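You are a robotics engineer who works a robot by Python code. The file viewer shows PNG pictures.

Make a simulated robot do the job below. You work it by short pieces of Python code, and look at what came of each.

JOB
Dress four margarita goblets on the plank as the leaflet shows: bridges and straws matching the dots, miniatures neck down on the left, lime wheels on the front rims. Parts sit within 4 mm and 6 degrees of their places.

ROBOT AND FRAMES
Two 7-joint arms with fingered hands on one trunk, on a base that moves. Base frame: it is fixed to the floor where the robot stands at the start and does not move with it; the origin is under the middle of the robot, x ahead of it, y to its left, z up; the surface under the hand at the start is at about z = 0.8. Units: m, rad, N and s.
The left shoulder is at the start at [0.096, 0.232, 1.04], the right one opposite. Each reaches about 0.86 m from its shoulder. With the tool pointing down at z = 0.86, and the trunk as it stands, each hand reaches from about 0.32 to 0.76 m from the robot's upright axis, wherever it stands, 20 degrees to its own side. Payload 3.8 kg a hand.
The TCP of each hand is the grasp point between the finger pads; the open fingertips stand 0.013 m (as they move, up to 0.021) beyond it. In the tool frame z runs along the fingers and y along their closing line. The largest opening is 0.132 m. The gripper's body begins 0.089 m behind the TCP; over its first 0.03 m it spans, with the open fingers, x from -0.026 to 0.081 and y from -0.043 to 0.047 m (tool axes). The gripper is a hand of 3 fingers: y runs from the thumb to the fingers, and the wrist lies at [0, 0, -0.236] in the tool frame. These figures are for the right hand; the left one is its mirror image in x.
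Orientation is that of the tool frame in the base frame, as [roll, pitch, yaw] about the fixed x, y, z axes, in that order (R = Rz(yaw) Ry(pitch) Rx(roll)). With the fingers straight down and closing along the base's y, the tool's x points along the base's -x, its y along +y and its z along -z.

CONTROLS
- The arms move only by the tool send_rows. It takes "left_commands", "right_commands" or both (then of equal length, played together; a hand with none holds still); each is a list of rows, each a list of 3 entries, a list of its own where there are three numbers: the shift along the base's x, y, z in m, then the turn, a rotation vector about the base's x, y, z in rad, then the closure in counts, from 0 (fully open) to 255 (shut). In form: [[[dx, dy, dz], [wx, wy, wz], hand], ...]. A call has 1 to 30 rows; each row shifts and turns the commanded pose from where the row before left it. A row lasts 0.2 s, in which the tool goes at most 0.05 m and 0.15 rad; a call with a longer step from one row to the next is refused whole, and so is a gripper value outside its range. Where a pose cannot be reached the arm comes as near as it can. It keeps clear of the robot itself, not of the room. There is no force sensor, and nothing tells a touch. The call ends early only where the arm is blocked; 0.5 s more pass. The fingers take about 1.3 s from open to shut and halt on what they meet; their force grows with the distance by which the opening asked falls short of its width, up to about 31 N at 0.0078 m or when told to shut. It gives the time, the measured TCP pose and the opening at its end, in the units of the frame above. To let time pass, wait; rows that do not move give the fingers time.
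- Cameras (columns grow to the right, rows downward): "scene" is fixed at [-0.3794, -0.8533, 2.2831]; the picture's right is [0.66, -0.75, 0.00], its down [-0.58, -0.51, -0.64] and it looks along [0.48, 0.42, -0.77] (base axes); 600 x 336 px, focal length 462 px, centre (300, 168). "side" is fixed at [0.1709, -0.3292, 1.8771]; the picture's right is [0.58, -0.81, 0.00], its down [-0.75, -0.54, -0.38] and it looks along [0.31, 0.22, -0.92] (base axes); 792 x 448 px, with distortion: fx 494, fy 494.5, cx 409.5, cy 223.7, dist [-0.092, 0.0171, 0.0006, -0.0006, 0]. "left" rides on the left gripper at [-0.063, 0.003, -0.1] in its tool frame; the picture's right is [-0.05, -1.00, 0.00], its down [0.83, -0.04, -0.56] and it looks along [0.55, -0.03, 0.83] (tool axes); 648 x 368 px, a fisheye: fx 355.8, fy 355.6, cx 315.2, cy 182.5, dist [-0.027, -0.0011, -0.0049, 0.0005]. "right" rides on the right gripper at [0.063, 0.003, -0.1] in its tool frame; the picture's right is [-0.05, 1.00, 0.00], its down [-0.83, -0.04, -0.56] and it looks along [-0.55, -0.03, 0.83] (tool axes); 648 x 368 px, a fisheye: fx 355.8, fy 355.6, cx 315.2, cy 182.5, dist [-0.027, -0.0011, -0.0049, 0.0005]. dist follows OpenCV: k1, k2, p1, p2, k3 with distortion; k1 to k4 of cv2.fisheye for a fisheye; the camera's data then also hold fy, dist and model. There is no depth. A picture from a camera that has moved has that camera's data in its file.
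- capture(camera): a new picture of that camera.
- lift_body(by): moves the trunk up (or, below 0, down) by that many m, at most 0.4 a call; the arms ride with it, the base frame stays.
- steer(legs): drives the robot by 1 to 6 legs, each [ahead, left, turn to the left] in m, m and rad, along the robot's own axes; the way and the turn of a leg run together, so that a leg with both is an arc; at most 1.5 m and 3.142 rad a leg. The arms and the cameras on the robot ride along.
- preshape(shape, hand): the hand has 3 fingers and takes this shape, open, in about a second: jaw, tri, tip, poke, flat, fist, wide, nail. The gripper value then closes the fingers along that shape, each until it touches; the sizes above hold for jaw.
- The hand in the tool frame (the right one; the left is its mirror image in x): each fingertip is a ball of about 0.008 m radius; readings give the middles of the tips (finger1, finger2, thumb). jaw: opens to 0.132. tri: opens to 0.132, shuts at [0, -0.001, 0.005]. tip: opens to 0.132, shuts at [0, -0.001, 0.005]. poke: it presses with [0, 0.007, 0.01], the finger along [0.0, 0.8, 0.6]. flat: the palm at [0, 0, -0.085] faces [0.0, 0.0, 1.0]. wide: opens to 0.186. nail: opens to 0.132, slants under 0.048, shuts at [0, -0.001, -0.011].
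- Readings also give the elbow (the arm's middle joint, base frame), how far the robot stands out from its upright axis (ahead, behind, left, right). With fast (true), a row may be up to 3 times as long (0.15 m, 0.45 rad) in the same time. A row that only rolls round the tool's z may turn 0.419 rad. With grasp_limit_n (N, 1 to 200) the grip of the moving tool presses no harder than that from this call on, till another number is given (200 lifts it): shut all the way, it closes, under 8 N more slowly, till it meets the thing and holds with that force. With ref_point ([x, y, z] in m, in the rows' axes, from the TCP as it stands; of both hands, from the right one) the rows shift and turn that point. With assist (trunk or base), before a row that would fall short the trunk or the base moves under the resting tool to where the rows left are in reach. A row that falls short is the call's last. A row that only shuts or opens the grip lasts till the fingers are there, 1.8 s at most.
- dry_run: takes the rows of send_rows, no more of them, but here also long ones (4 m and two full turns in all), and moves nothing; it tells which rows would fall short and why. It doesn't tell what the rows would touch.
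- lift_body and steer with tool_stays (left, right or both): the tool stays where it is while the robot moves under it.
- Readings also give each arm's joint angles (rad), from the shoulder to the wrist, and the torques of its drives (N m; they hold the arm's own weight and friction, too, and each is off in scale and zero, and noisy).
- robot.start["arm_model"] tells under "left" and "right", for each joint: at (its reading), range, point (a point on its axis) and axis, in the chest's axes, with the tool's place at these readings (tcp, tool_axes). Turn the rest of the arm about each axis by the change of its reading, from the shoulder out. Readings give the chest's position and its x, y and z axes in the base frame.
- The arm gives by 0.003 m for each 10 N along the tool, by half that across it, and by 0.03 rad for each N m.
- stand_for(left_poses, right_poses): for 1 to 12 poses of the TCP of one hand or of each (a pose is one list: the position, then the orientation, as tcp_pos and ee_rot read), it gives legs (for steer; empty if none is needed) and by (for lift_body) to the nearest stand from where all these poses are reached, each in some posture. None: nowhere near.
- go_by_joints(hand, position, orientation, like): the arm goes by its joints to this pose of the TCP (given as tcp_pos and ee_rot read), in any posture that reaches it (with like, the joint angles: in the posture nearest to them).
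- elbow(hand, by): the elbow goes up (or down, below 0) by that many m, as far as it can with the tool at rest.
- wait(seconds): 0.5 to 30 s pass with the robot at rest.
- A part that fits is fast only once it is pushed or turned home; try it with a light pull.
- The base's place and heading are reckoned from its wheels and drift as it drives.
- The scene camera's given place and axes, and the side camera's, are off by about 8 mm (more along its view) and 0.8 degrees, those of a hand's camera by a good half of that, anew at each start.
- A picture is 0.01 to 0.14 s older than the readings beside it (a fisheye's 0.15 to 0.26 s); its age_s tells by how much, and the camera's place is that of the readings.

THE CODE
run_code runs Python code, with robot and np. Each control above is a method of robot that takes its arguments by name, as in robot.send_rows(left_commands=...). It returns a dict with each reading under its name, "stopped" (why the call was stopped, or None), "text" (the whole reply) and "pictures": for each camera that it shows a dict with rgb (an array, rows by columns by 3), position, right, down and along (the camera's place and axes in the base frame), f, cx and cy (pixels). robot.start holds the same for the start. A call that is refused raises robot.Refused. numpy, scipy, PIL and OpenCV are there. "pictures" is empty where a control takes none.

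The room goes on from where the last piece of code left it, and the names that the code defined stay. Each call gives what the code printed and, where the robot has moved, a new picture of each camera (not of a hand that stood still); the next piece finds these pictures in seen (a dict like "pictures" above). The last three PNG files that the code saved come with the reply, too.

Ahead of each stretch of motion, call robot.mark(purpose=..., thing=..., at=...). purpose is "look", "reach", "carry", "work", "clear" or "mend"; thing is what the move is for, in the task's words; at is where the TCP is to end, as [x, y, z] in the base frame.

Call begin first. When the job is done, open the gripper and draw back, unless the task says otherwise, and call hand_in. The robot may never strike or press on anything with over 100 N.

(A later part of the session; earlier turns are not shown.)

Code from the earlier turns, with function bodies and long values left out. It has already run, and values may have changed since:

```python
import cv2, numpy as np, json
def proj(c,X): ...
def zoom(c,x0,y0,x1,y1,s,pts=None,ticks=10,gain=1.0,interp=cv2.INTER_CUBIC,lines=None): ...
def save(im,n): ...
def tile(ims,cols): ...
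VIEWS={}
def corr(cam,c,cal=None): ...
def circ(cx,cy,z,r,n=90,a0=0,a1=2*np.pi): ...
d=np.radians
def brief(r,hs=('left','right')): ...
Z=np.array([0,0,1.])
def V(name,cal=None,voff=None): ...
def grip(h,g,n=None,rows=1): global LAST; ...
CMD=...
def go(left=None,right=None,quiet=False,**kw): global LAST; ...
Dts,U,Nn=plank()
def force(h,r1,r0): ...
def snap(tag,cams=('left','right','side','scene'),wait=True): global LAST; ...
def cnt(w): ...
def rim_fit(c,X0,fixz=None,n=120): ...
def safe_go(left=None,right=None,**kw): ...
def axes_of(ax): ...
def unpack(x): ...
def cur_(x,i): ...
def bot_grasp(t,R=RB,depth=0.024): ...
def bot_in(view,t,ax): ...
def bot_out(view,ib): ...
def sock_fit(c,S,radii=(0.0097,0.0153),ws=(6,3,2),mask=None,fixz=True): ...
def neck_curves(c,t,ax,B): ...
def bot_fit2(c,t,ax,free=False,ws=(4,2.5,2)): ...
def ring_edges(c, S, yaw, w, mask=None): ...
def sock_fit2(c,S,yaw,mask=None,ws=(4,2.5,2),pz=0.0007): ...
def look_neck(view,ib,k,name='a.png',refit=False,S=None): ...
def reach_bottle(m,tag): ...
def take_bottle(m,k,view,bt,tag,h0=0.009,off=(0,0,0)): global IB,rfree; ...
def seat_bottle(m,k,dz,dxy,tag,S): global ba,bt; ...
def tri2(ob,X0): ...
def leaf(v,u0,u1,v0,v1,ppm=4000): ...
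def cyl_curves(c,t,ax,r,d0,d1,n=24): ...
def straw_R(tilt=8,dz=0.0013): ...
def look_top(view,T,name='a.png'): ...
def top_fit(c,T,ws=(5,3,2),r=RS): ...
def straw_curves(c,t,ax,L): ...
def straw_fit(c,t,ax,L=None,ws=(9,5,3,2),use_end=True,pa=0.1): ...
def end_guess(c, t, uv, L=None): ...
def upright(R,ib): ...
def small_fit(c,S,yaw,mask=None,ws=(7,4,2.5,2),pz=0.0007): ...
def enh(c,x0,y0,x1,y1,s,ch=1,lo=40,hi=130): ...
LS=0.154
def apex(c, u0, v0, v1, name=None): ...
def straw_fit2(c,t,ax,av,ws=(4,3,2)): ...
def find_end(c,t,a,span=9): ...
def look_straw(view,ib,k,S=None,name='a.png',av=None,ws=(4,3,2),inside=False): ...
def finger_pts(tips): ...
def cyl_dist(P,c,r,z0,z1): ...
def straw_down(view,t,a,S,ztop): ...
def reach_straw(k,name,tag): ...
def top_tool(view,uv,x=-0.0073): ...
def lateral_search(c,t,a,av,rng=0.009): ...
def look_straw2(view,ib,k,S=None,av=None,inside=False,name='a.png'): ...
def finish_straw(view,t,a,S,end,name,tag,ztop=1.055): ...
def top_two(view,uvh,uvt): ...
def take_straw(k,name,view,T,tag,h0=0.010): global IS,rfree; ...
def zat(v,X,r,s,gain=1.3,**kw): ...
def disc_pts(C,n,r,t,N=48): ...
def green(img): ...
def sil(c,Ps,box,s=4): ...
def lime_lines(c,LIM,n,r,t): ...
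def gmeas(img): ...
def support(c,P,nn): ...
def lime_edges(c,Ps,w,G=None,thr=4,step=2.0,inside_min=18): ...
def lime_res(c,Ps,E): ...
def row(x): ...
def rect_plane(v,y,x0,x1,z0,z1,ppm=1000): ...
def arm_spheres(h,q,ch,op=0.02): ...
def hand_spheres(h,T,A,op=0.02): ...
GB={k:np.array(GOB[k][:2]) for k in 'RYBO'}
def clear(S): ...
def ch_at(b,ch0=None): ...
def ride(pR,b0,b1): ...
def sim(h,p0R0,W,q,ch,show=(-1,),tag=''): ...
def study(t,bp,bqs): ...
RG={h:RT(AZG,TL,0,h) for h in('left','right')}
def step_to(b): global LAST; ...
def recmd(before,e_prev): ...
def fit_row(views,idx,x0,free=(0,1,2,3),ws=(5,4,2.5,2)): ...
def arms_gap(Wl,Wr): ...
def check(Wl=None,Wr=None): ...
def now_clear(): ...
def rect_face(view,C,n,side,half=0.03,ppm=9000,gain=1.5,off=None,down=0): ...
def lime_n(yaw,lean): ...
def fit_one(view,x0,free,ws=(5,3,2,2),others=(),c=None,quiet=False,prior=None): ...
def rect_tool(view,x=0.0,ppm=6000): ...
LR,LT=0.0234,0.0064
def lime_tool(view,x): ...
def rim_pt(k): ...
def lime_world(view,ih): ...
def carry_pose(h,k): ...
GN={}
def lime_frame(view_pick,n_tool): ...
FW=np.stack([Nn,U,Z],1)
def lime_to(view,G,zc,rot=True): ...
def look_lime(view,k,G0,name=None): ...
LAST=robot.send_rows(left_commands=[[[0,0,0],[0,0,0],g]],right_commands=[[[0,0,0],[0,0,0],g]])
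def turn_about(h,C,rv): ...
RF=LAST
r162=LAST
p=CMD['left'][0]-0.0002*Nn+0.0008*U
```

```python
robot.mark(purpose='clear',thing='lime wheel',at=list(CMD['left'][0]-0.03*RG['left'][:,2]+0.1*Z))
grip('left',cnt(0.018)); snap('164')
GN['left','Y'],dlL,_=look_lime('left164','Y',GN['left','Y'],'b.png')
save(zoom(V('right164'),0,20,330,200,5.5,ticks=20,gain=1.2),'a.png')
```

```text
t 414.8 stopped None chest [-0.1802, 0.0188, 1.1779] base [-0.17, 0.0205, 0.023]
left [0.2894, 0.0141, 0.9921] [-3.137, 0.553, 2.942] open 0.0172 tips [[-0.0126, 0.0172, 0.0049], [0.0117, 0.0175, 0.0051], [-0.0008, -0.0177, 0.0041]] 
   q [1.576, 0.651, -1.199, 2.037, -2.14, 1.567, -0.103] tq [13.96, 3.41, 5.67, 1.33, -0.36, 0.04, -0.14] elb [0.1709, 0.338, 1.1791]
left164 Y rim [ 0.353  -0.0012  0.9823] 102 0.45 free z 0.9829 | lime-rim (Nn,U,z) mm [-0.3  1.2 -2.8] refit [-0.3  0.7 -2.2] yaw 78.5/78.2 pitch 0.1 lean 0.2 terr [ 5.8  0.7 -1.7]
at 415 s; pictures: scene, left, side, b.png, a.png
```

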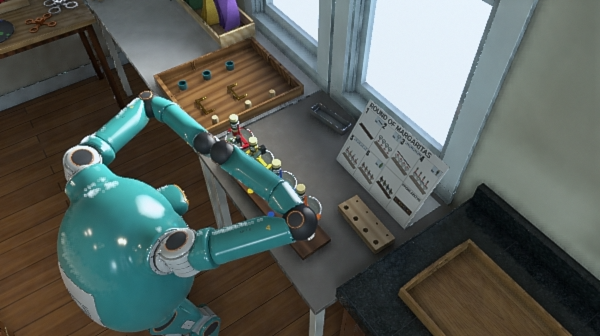

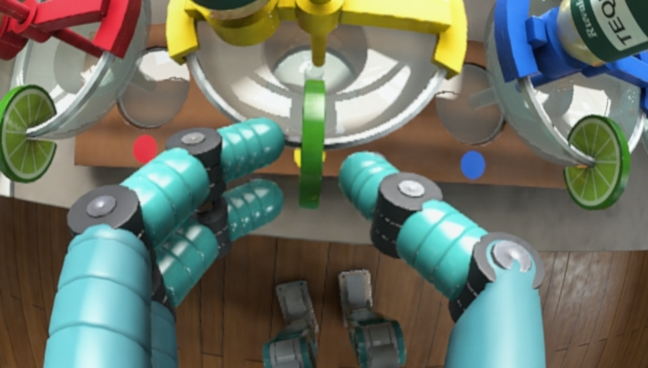

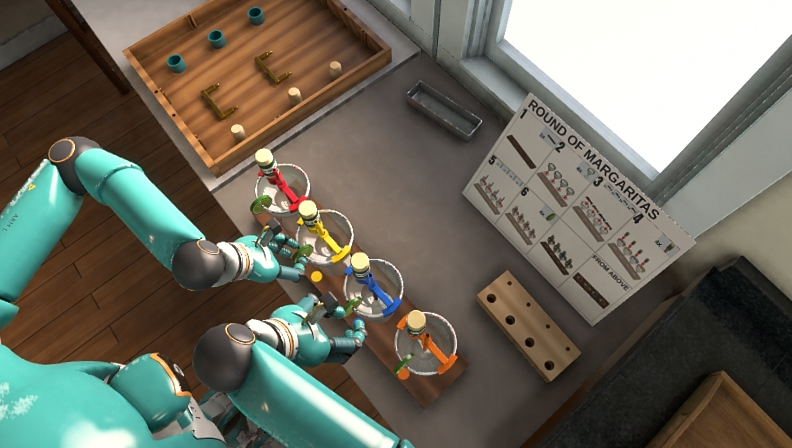

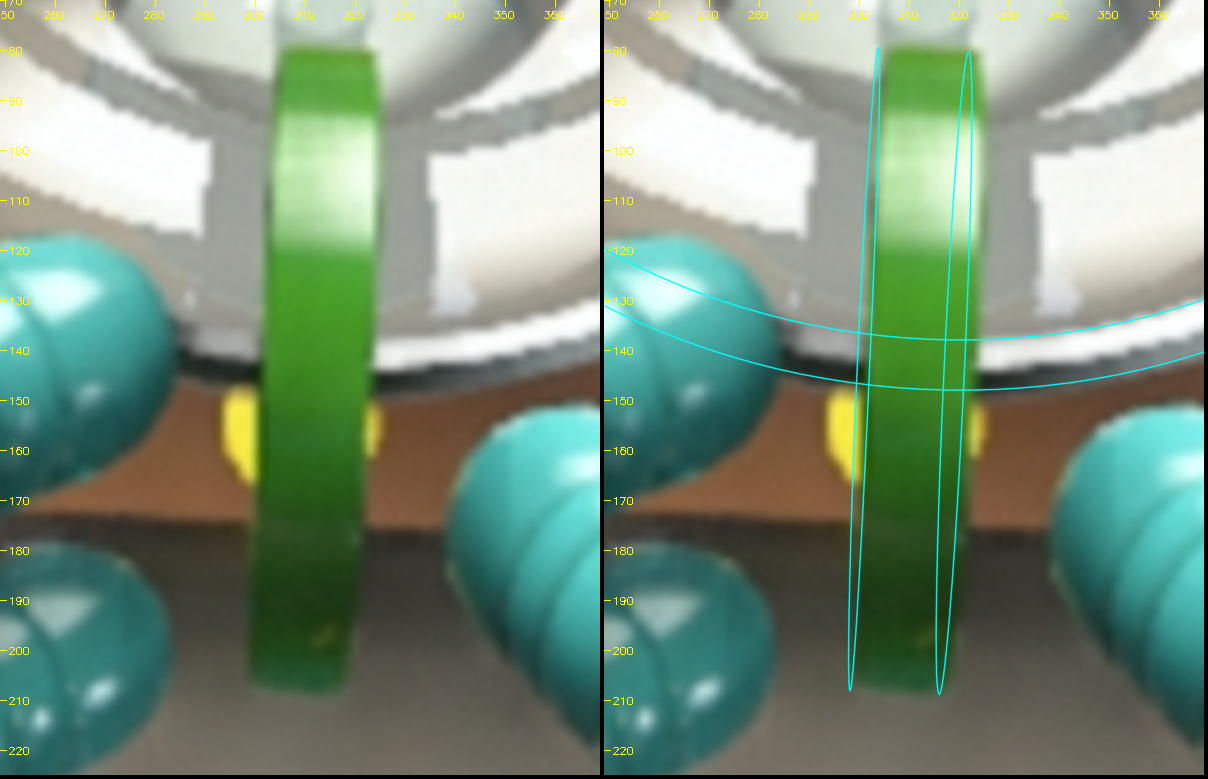

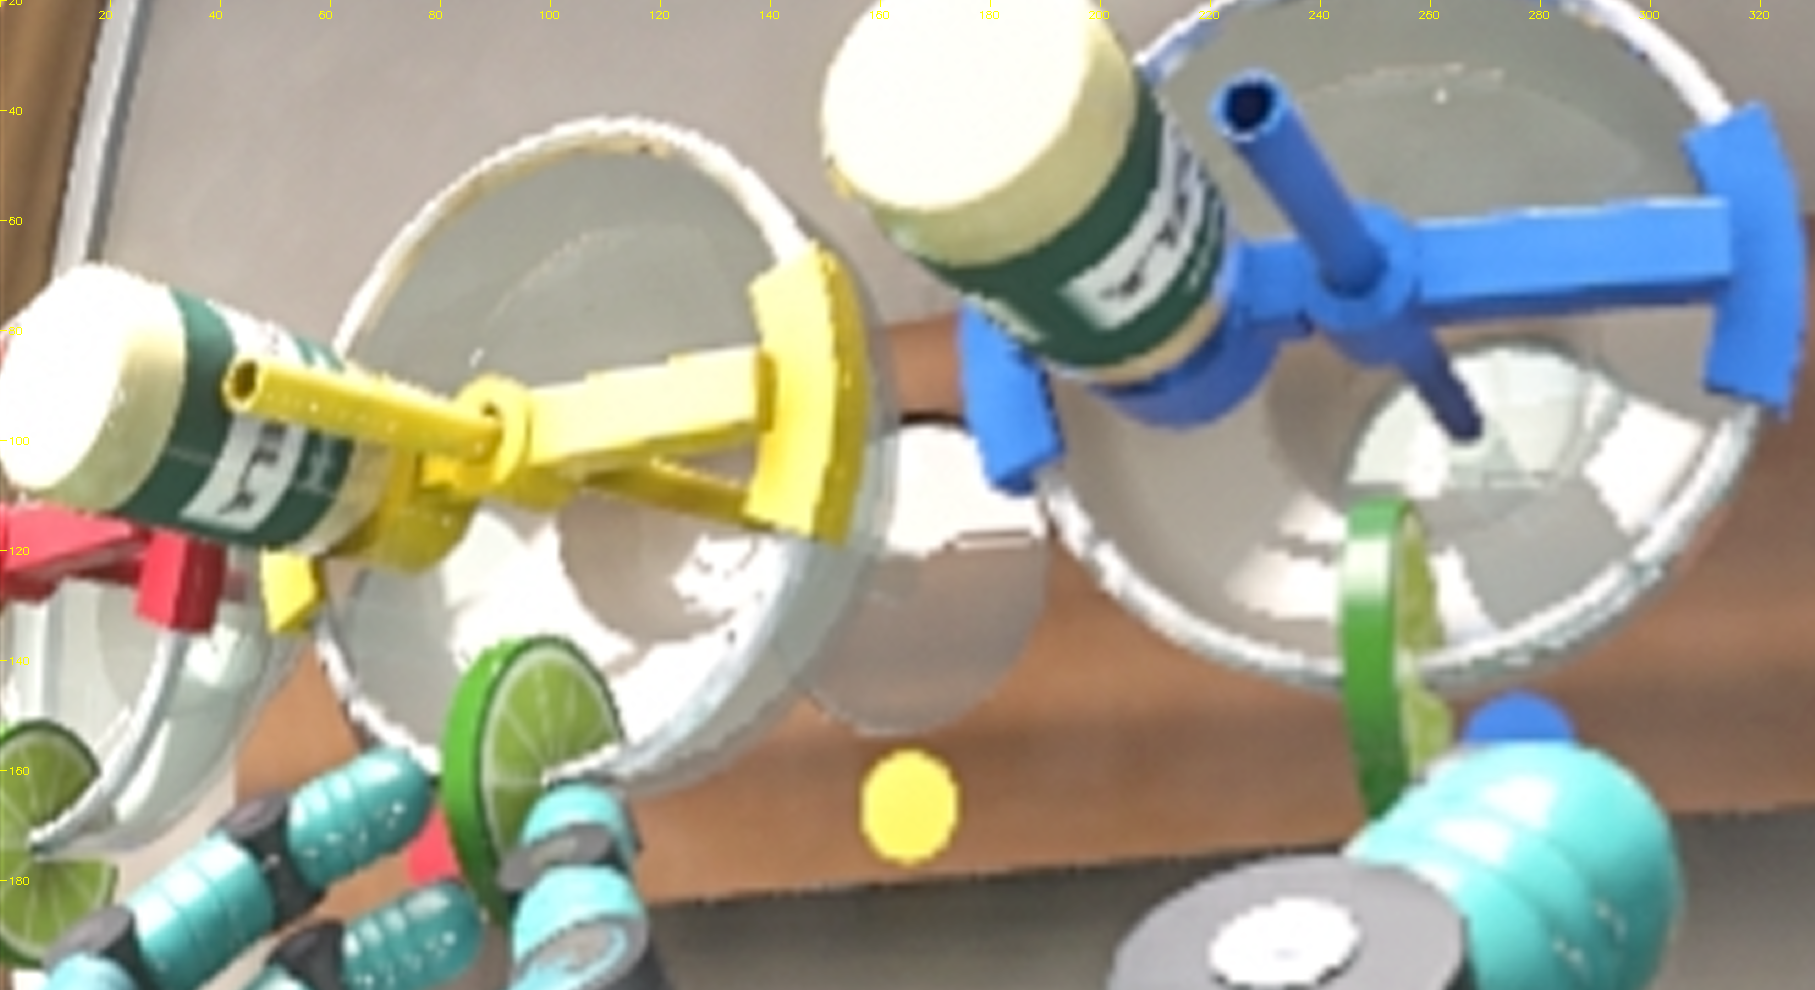

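```python
p,R=CMD['left']; z_=R[:,2]
Wl=[dict(p=p-0.028*z_,v=0.012,b=0.006),dict(p=p-0.035*z_+0.05*Z+0.005*U,v=0.035,b=0.025),dict(p=[0.27,0.10,1.17],g=0,v=0.03)]
Wr=[dict(p=[0.225,-0.205,1.17],R=RG['right'],g=0,v=0.01)]
check(Wl,Wr)
robot.mark(purpose='clear',thing='dressed goblets',at=[0.27,0.10,1.17])
safe_go(left=Wl,right=Wr); LAST=robot.wait(seconds=1.0); snap('165',wait=False); brief(LAST,['left','right']); now_clear()
save(tile([zoom(V('left165'),60,0,648,240,3,ticks=0,gain=1.1),zoom(V('right165'),0,0,588,240,3,ticks=0,gain=1.1)],1),'a.png')
save(zoom(V('side165'),220,130,500,420,5,ticks=0,gain=1.2),'b.png')
```

```text
left 10 err 0.0000 q [ 1.77  0.94 -0.88  2.09 -1.7   1.75 -0.28] elb [0.13 0.4  1.27] q2max 0.94 q4 2.06..2.11 q6max 1.75 {'bot': (0.047, 0), 'straw': (0.059, 0), 'gob': (0.018, 0), 'leaf': (0.441, 0)}
 right 7 err 0.0001 q [ 1.8   1.43 -0.93  2.35 -1.52  1.75 -0.02] elb [ 0.04 -0.47  1.3 ] q2max 1.43 q4 2.35..2.36 q6max 1.78 {'bot': (0.085, 0), 'straw': (0.107, 0), 'gob': (0.141, 0), 'leaf': (0.497, 0)}
gap between arms (np.float64(0.091), 0)
every row is in reach
left fingertips at the last pose, as now bent (base frame): [[0.292, 0.115, 1.169], [0.272, 0.119, 1.156], [0.274, 0.083, 1.164]]
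right fingertips at the last pose, as now bent (base frame): [[0.232, -0.221, 1.172], [0.212, -0.217, 1.159], [0.228, -0.185, 1.167]]
left rows 10 err mm [ 5.9  0.8 -5.5] deg [-0.68  0.44 -0.41]
right rows 10 err mm [-2.   3.2  0.4] deg [-0.5  -0.11  0.23]
t 417.8 stopped None chest [-0.1804, 0.0173, 1.1783] base [-0.17, 0.0205, 0.023]
left [0.2759, 0.1008, 1.1645] [-3.135, 0.551, 2.944] open 0.1081 tips [[-0.0121, 0.0663, 0.0063], [0.0121, 0.0656, 0.0065], [-0.0002, -0.0674, 0.0046]] 
   q [1.749, 0.951, -0.885, 2.079, -1.712, 1.719, -0.307] tq [13.79, 3.99, 4.8, -0.42, -0.4, 0.07, -0.07] elb [0.1317, 0.4114, 1.2679]
right [0.223, -0.2018, 1.1704] [3.132, -0.562, -0.192] open 0.1291 tips [[0.0127, 0.0712, 0.005], [-0.0124, 0.0709, 0.0062], [0.0002, -0.0748, 0.0035]] 
   q [1.812, 1.408, -0.941, 2.356, -1.524, 1.761, -0.002] tq [10.35, 1.76, 4.53, -2.59, -0.54, 0.12, 0.05] elb [0.0466, -0.4648, 1.3064]
t 418.8 stopped None chest [-0.1805, 0.0173, 1.1783] base [-0.17, 0.0205, 0.023]
left [0.2757, 0.1007, 1.1645] [-3.137, 0.553, 2.942] open 0.1311 tips [[-0.0116, 0.0728, 0.0051], [0.0126, 0.0735, 0.0053], [0.0006, -0.0761, 0.0036]] 
   q [1.749, 0.949, -0.885, 2.08, -1.714, 1.719, -0.307] tq [12.81, 3.29, 4.59, -0.94, -0.41, -0.12, -0.11] elb [0.1317, 0.4114, 1.2679]
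right [0.2229, -0.2015, 1.1705] [3.132, -0.564, -0.192] open 0.1321 tips [[0.0121, 0.0736, 0.005], [-0.0119, 0.0749, 0.0057], [0.0002, -0.0748, 0.0035]] 
   q [1.812, 1.408, -0.941, 2.356, -1.524, 1.761, -0.002] tq [9.64, 2.03, 4.57, -2.6, -0.52, 0.04, 0.01] elb [0.0463, -0.4591, 1.3084]
left {'bot': 0.121, 'straw': 0.141, 'gob': 0.176, 'leaf': 0.553} elb [0.1317, 0.4114, 1.2679]
right {'bot': 0.115, 'straw': 0.139, 'gob': 0.178, 'leaf': 0.521} elb [0.0463, -0.4591, 1.3084]
at 419 s; pictures: scene, right, left, side, a.png, b.png
```

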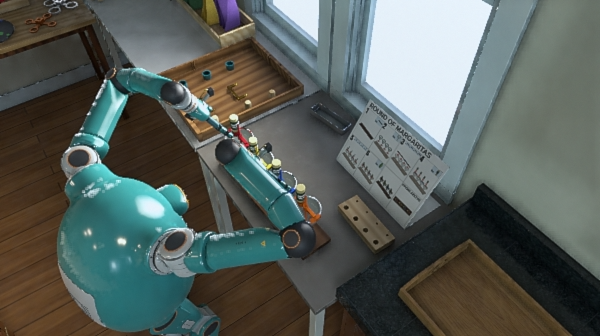

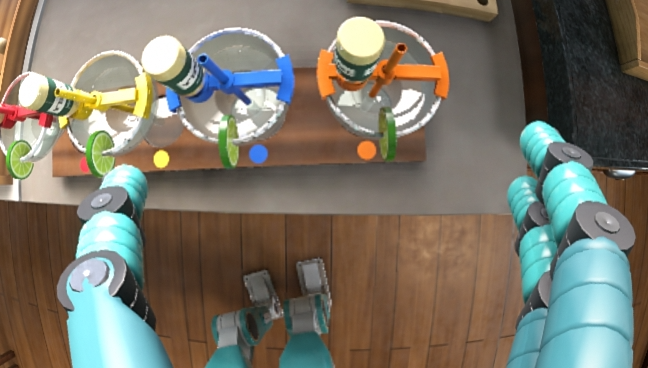

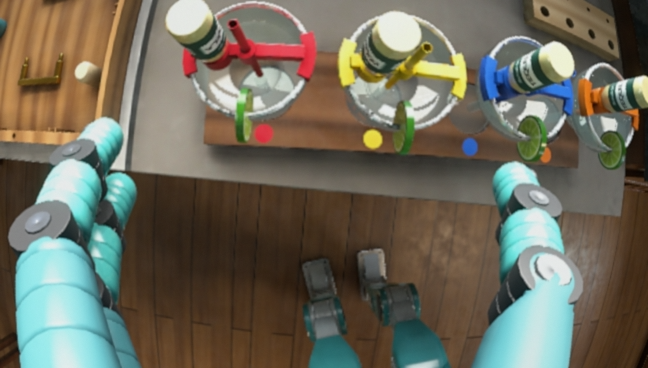

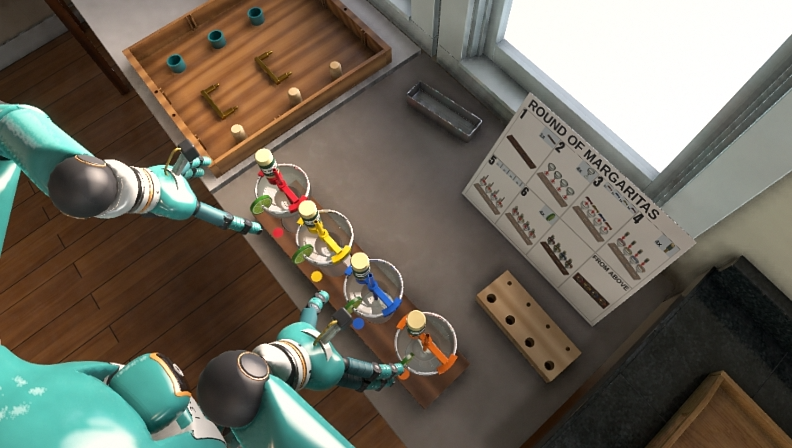

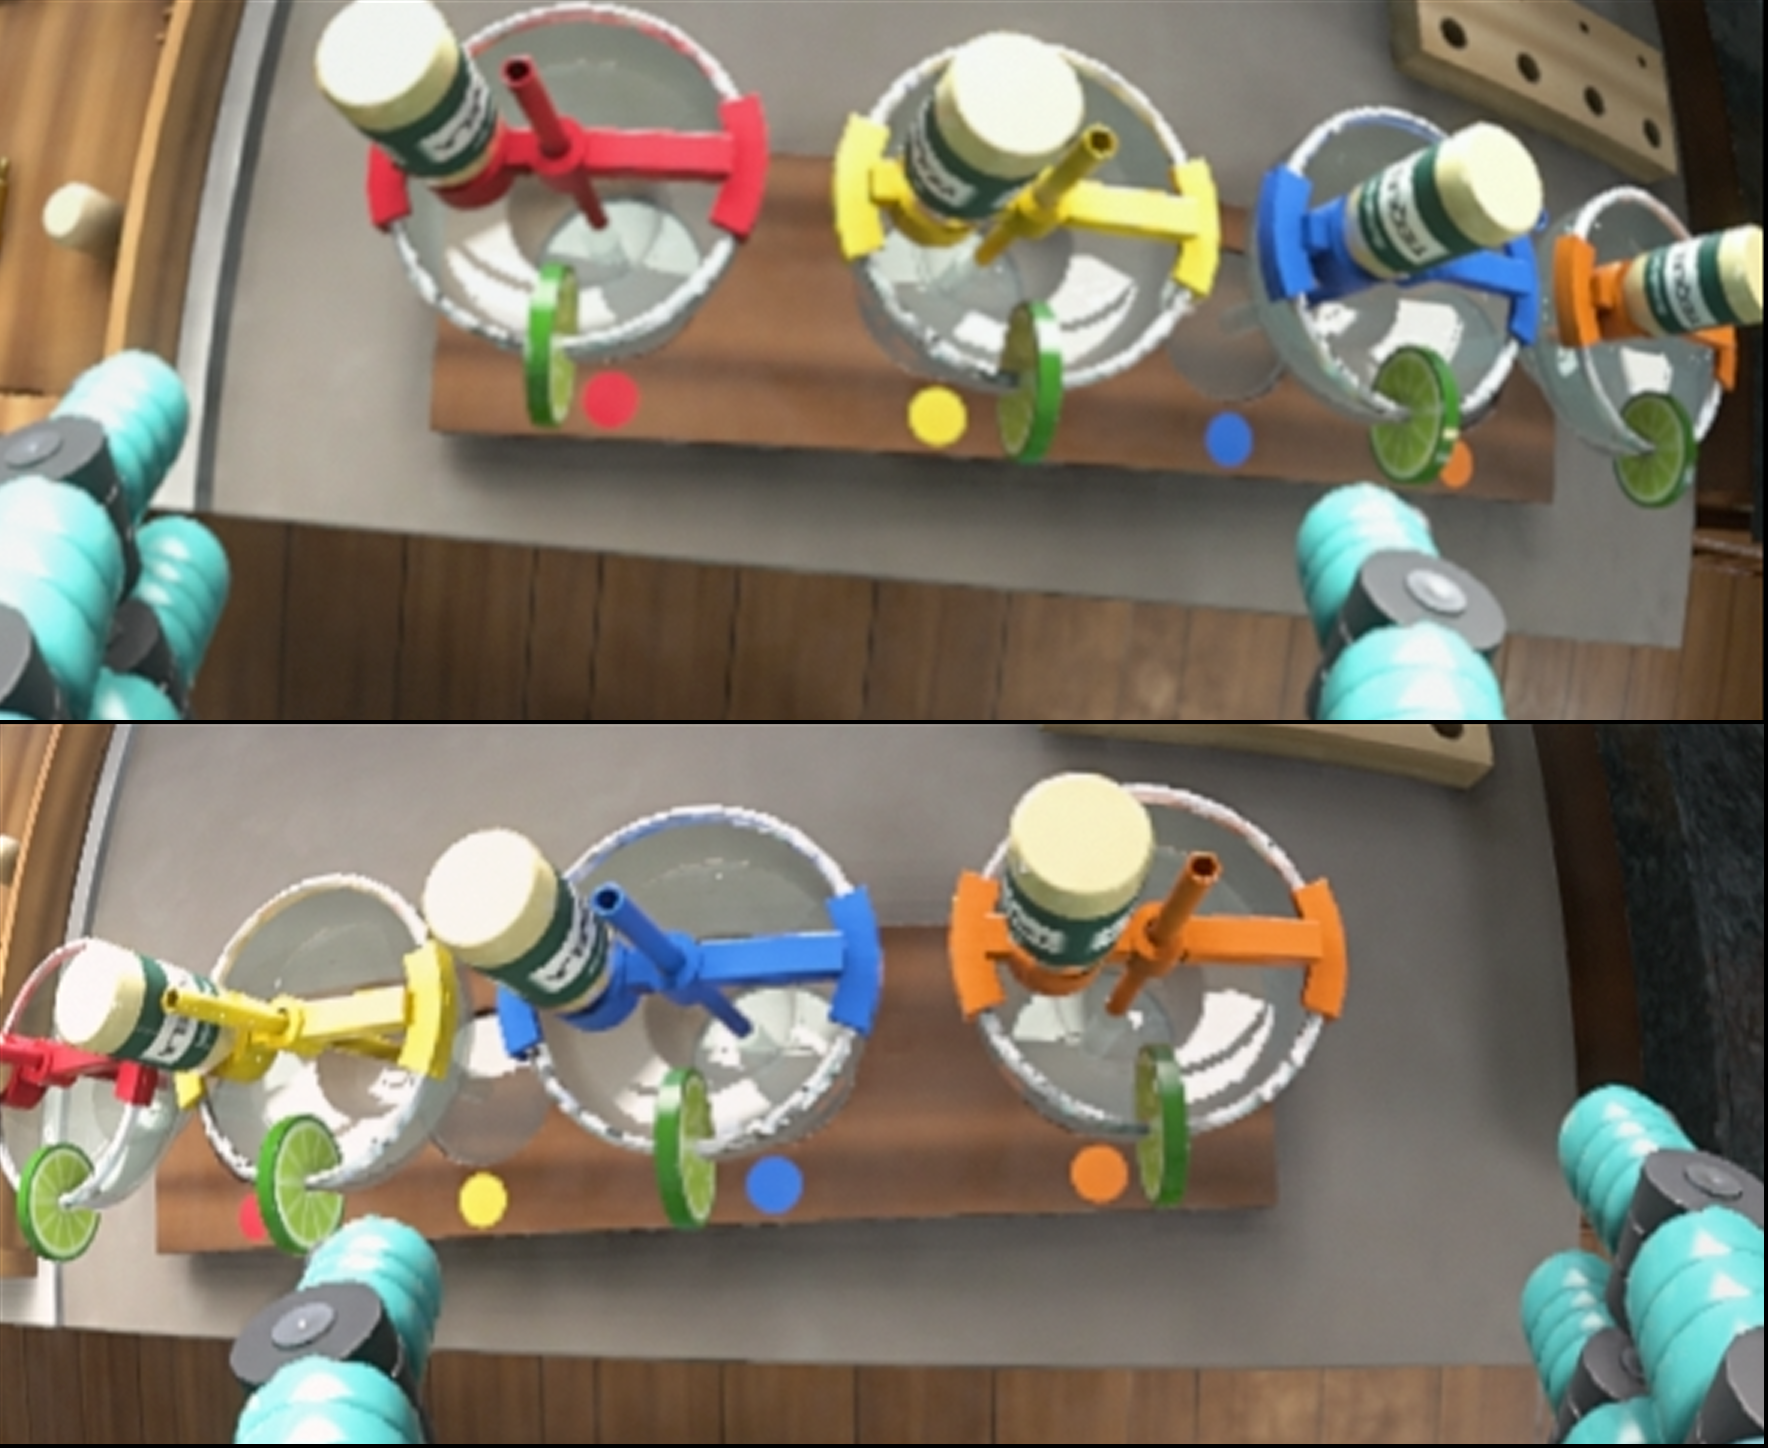

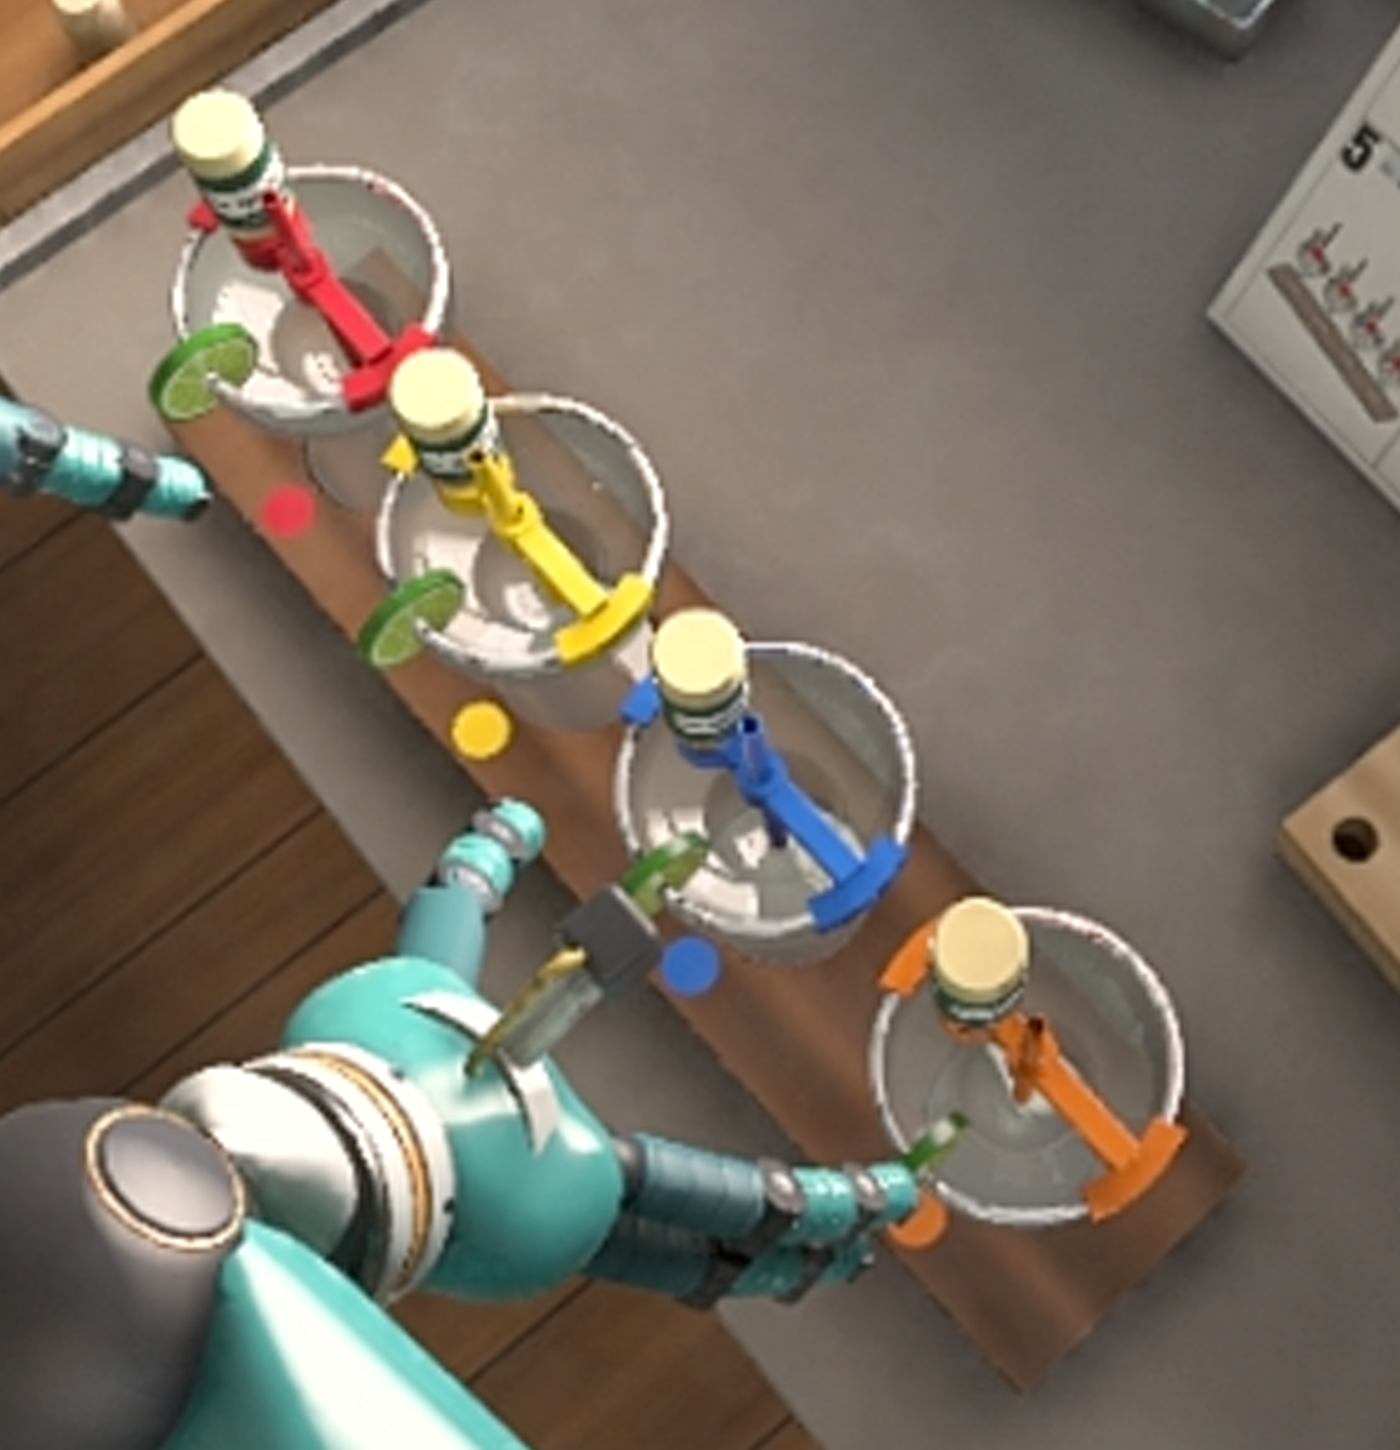

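```python
ims=[]
for v,ks,off in(('left165','RYB',[-0.006,-0.002]),('right165','YBO',[-0.009,-0.001])):
    c=corr(*VIEWS[v]); L=[]
    for k in ks:
        G,n,m=rim_fit(c,np.r_[GB[k]+off,0.9808])
        x,E=fit_one(v,np.r_[G-0.0536*Nn-0.003*Z,d(78.5),0,LR,LT],(0,1,3),quiet=True)
        print(v,k,'rim',np.round(G,4),'%.2f'%m,'lime off (Nn,U) mm',np.round(1000*(FW.T@(x[:3]-G+0.0536*Nn))[:2],1),'yaw %.1f'%np.degrees(x[3]))
        L+=[proj(c,circ(*G[:2],G[2]+0.0712,0.0036)),proj(c,circ(*(G+0.0289*U)[:2],G[2]+0.0882,0.015)),proj(c,circ(*G[:2],G[2]+0.0122,0.008))]+lime_lines(c,[G-0.0536*Nn-0.003*Z],U,LR,LT)
    ims.append(zoom(c,60 if v[0]=='l' else 0,0,648 if v[0]=='l' else 588,200,3,ticks=0,lines=L))
save(tile(ims,1),'a.png')
s0=robot.start['pictures']['side']['rgb']; s1=VIEWS['side165'][1]['rgb']
save(tile([zoom(s0,100,0,720,448,1.5,ticks=0),zoom(s1,100,0,720,448,1.5,ticks=0),zoom(((s0.astype(float)+s1)/2).astype(np.uint8),100,0,720,448,1.5,ticks=0)],2),'b.png')
```

```text
left165 R rim [0.3857 0.1373 0.9804] 0.35 lime off (Nn,U) mm [-0.3 -0.4] yaw 77.0
left165 Y rim [0.3545 0.001  0.9801] 0.35 lime off (Nn,U) mm [-0.9  0.6] yaw 77.3
left165 B rim [ 0.3282 -0.137   0.9801] 0.28 lime off (Nn,U) mm [-0.6  0.5] yaw 75.8
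right165 Y rim [0.3518 0.0021 0.9789] 0.44 lime off (Nn,U) mm [-0.7  0.6] yaw 78.3
right165 B rim [ 0.3243 -0.137   0.9799] 0.35 lime off (Nn,U) mm [0.1 0.8] yaw 78.8
right165 O rim [ 0.2965 -0.2739  0.98  ] 0.34 lime off (Nn,U) mm [0.9 0.9] yaw 79.6
at 419 s; pictures: a.png, b.png
```

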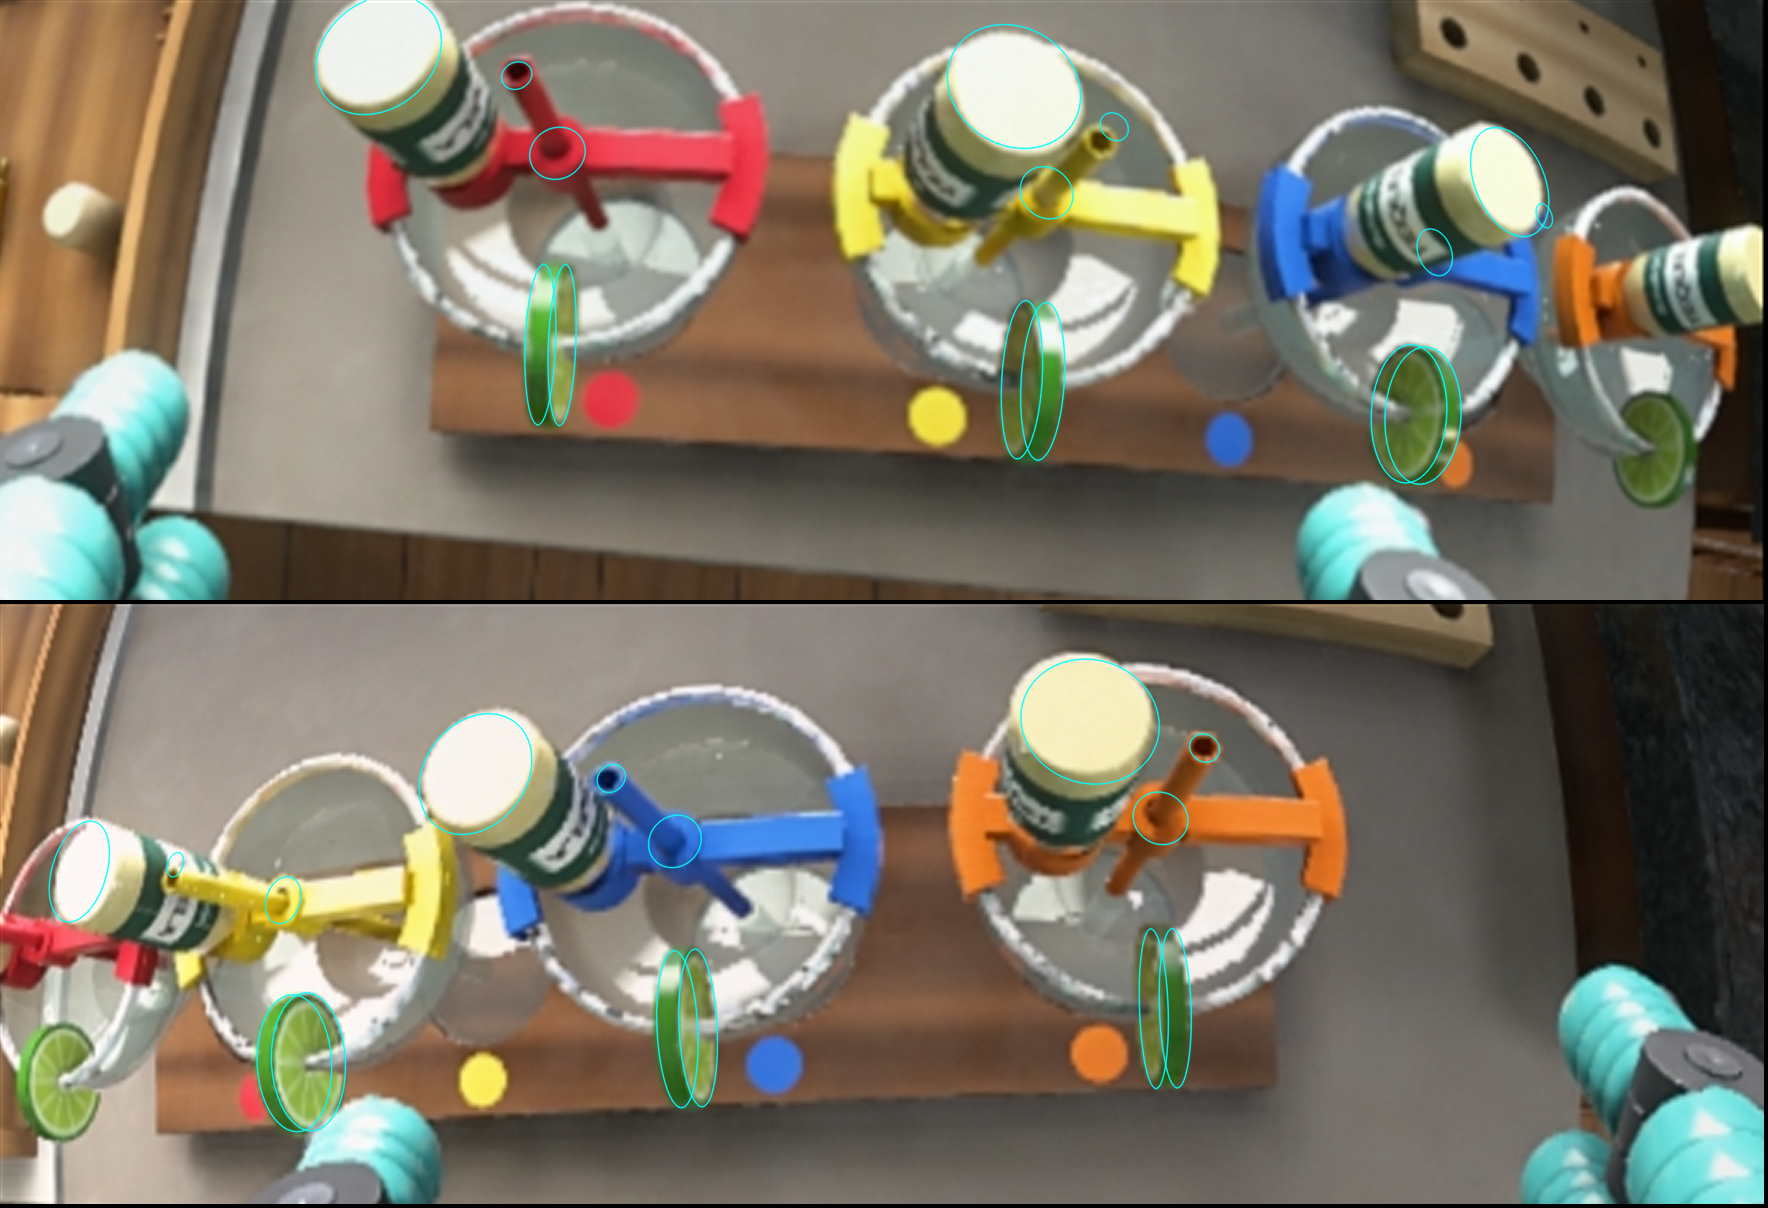

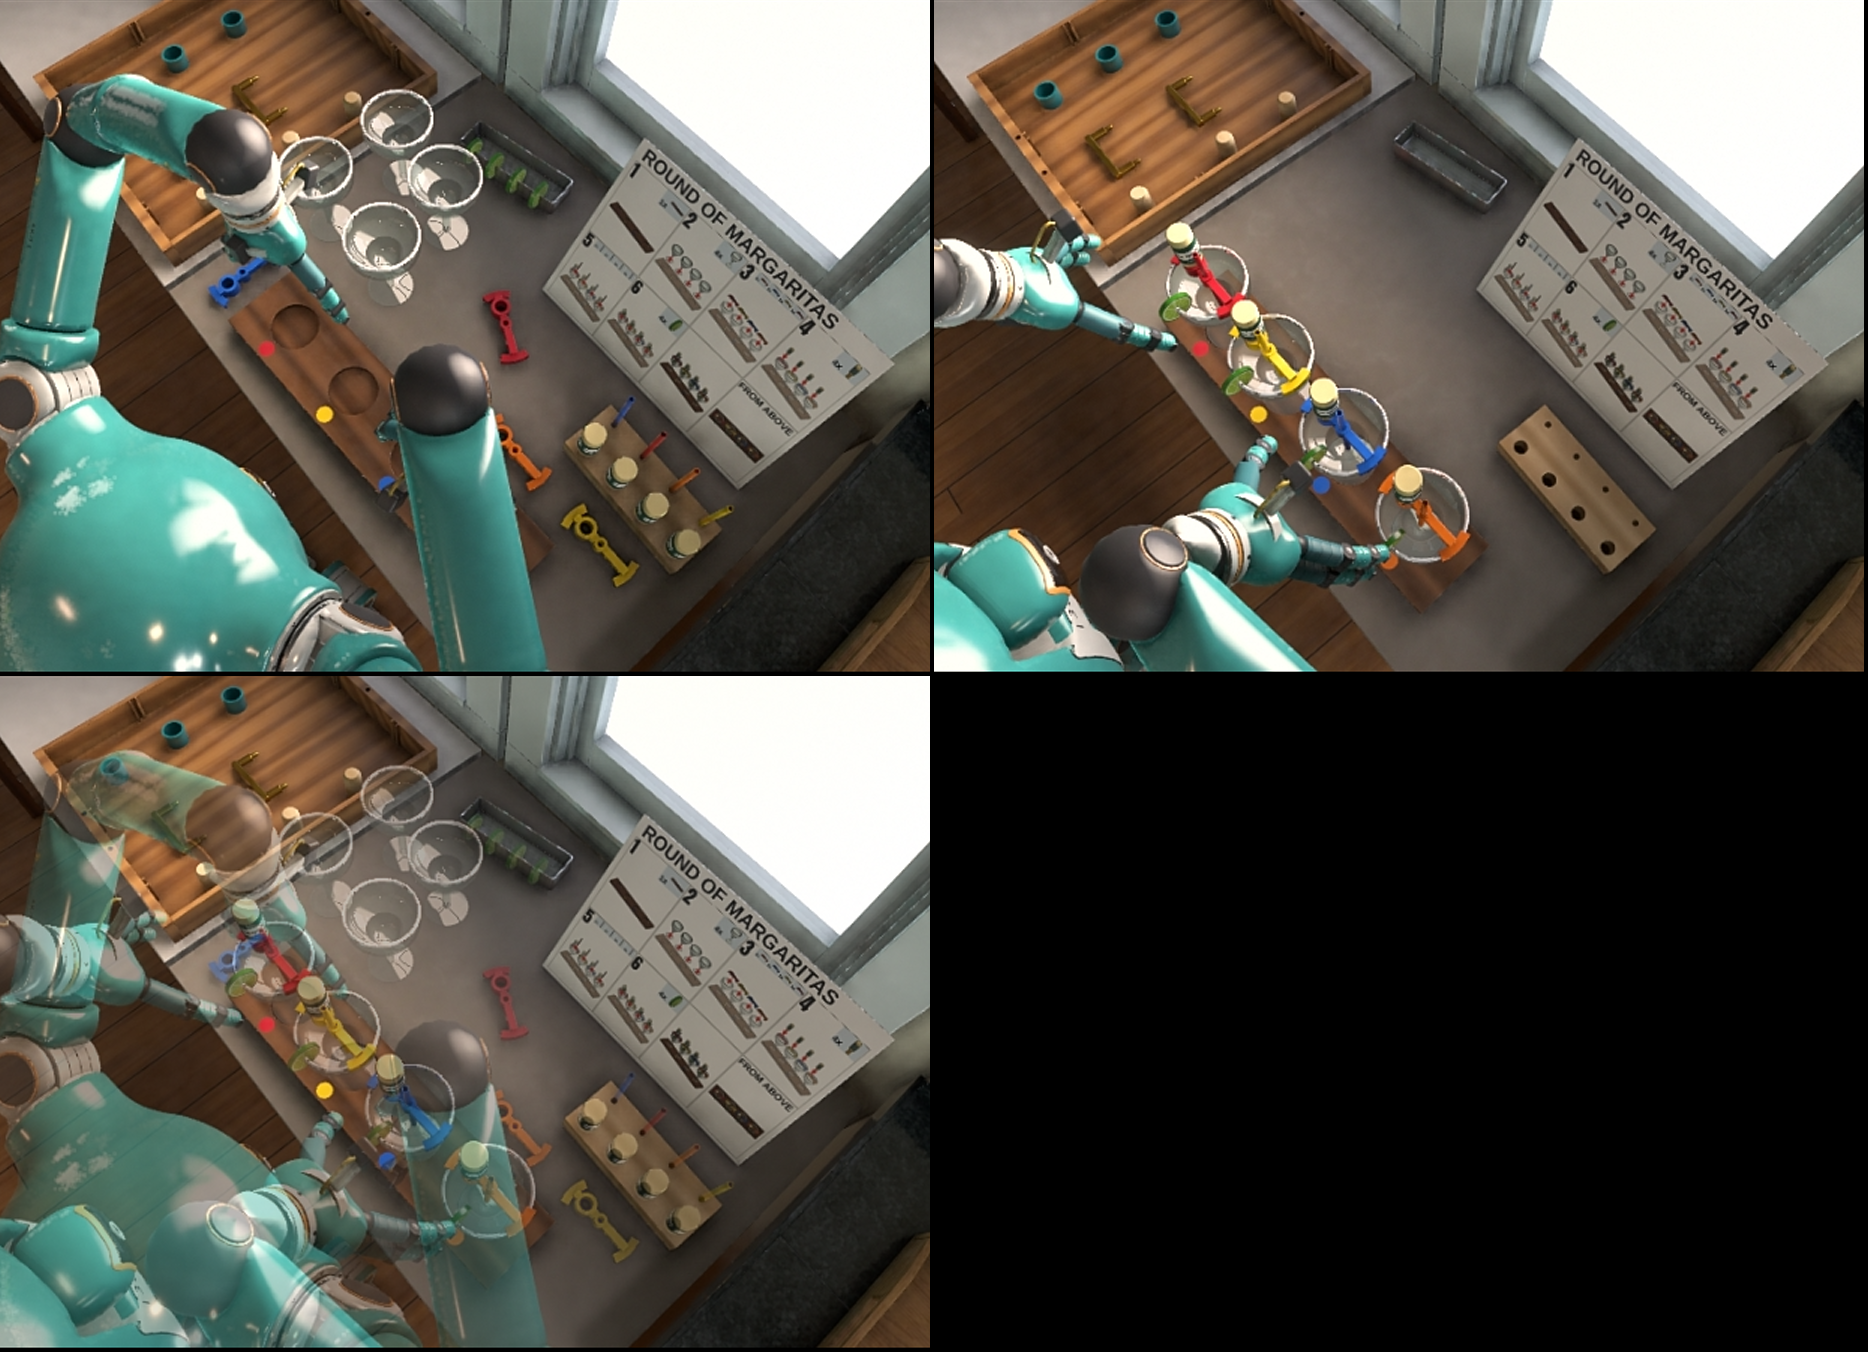

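```python
def gview(v,k,off):
    c=corr(*VIEWS[v]); G,n,m=rim_fit(c,np.r_[GB[k]+off,0.9805],n=200); return c,G,m
GY={}
ims=[]
for v,off in(('left165',[-0.006,0]),('right165',[-0.009,0.001]),('right164',[-0.009,0.001]),('left154',[-0.0065,-0.002]),('right154',[-0.0098,-0.001]),('left138',[-0.003,-0.001]),('right138',[-0.006,0.001]),('left145',[-0.003,-0.001])):
    c,G,m=gview(v,'Y',off); GY[v]=G; print(v,np.round(G,4),round(m,2))
    u=proj(c,(G+[0,0,0.0712])[None])[0]; ims.append(zoom(c,int(u[0])-20,int(u[1])-20,int(u[0])+20,int(u[1])+20,11,ticks=5,gain=0.9,lines=[proj(c,circ(*G[:2],G[2]+0.0712,0.0036))]))
save(tile(ims,4),'a.png')
c=corr(*VIEWS['left165']); G=GY['left165']
save(zoom(c,370,30,445,100,12,ticks=5,lines=[proj(c,circ(*G[:2],G[2]+dz,r_)) for dz,r_ in((0.0712,0.0036),(0.0122,0.008),(0.0712-LS,0.0036))]),'b.png')
```

```text
left165 [0.3545 0.0009 0.98  ] 0.36
right165 [0.3519 0.0022 0.9788] 0.49
right164 [0.353  0.0019 0.9773] 0.56
left154 [ 0.3542 -0.0007  0.9815] 0.3
right154 [0.3511 0.0001 0.9784] 0.36
left138 [0.3579 0.0002 0.9812] 0.33
right138 [0.3544 0.0022 0.9808] 0.33
left145 [0.3577 0.0004 0.9802] 0.27
at 419 s; pictures: a.png, b.png
```

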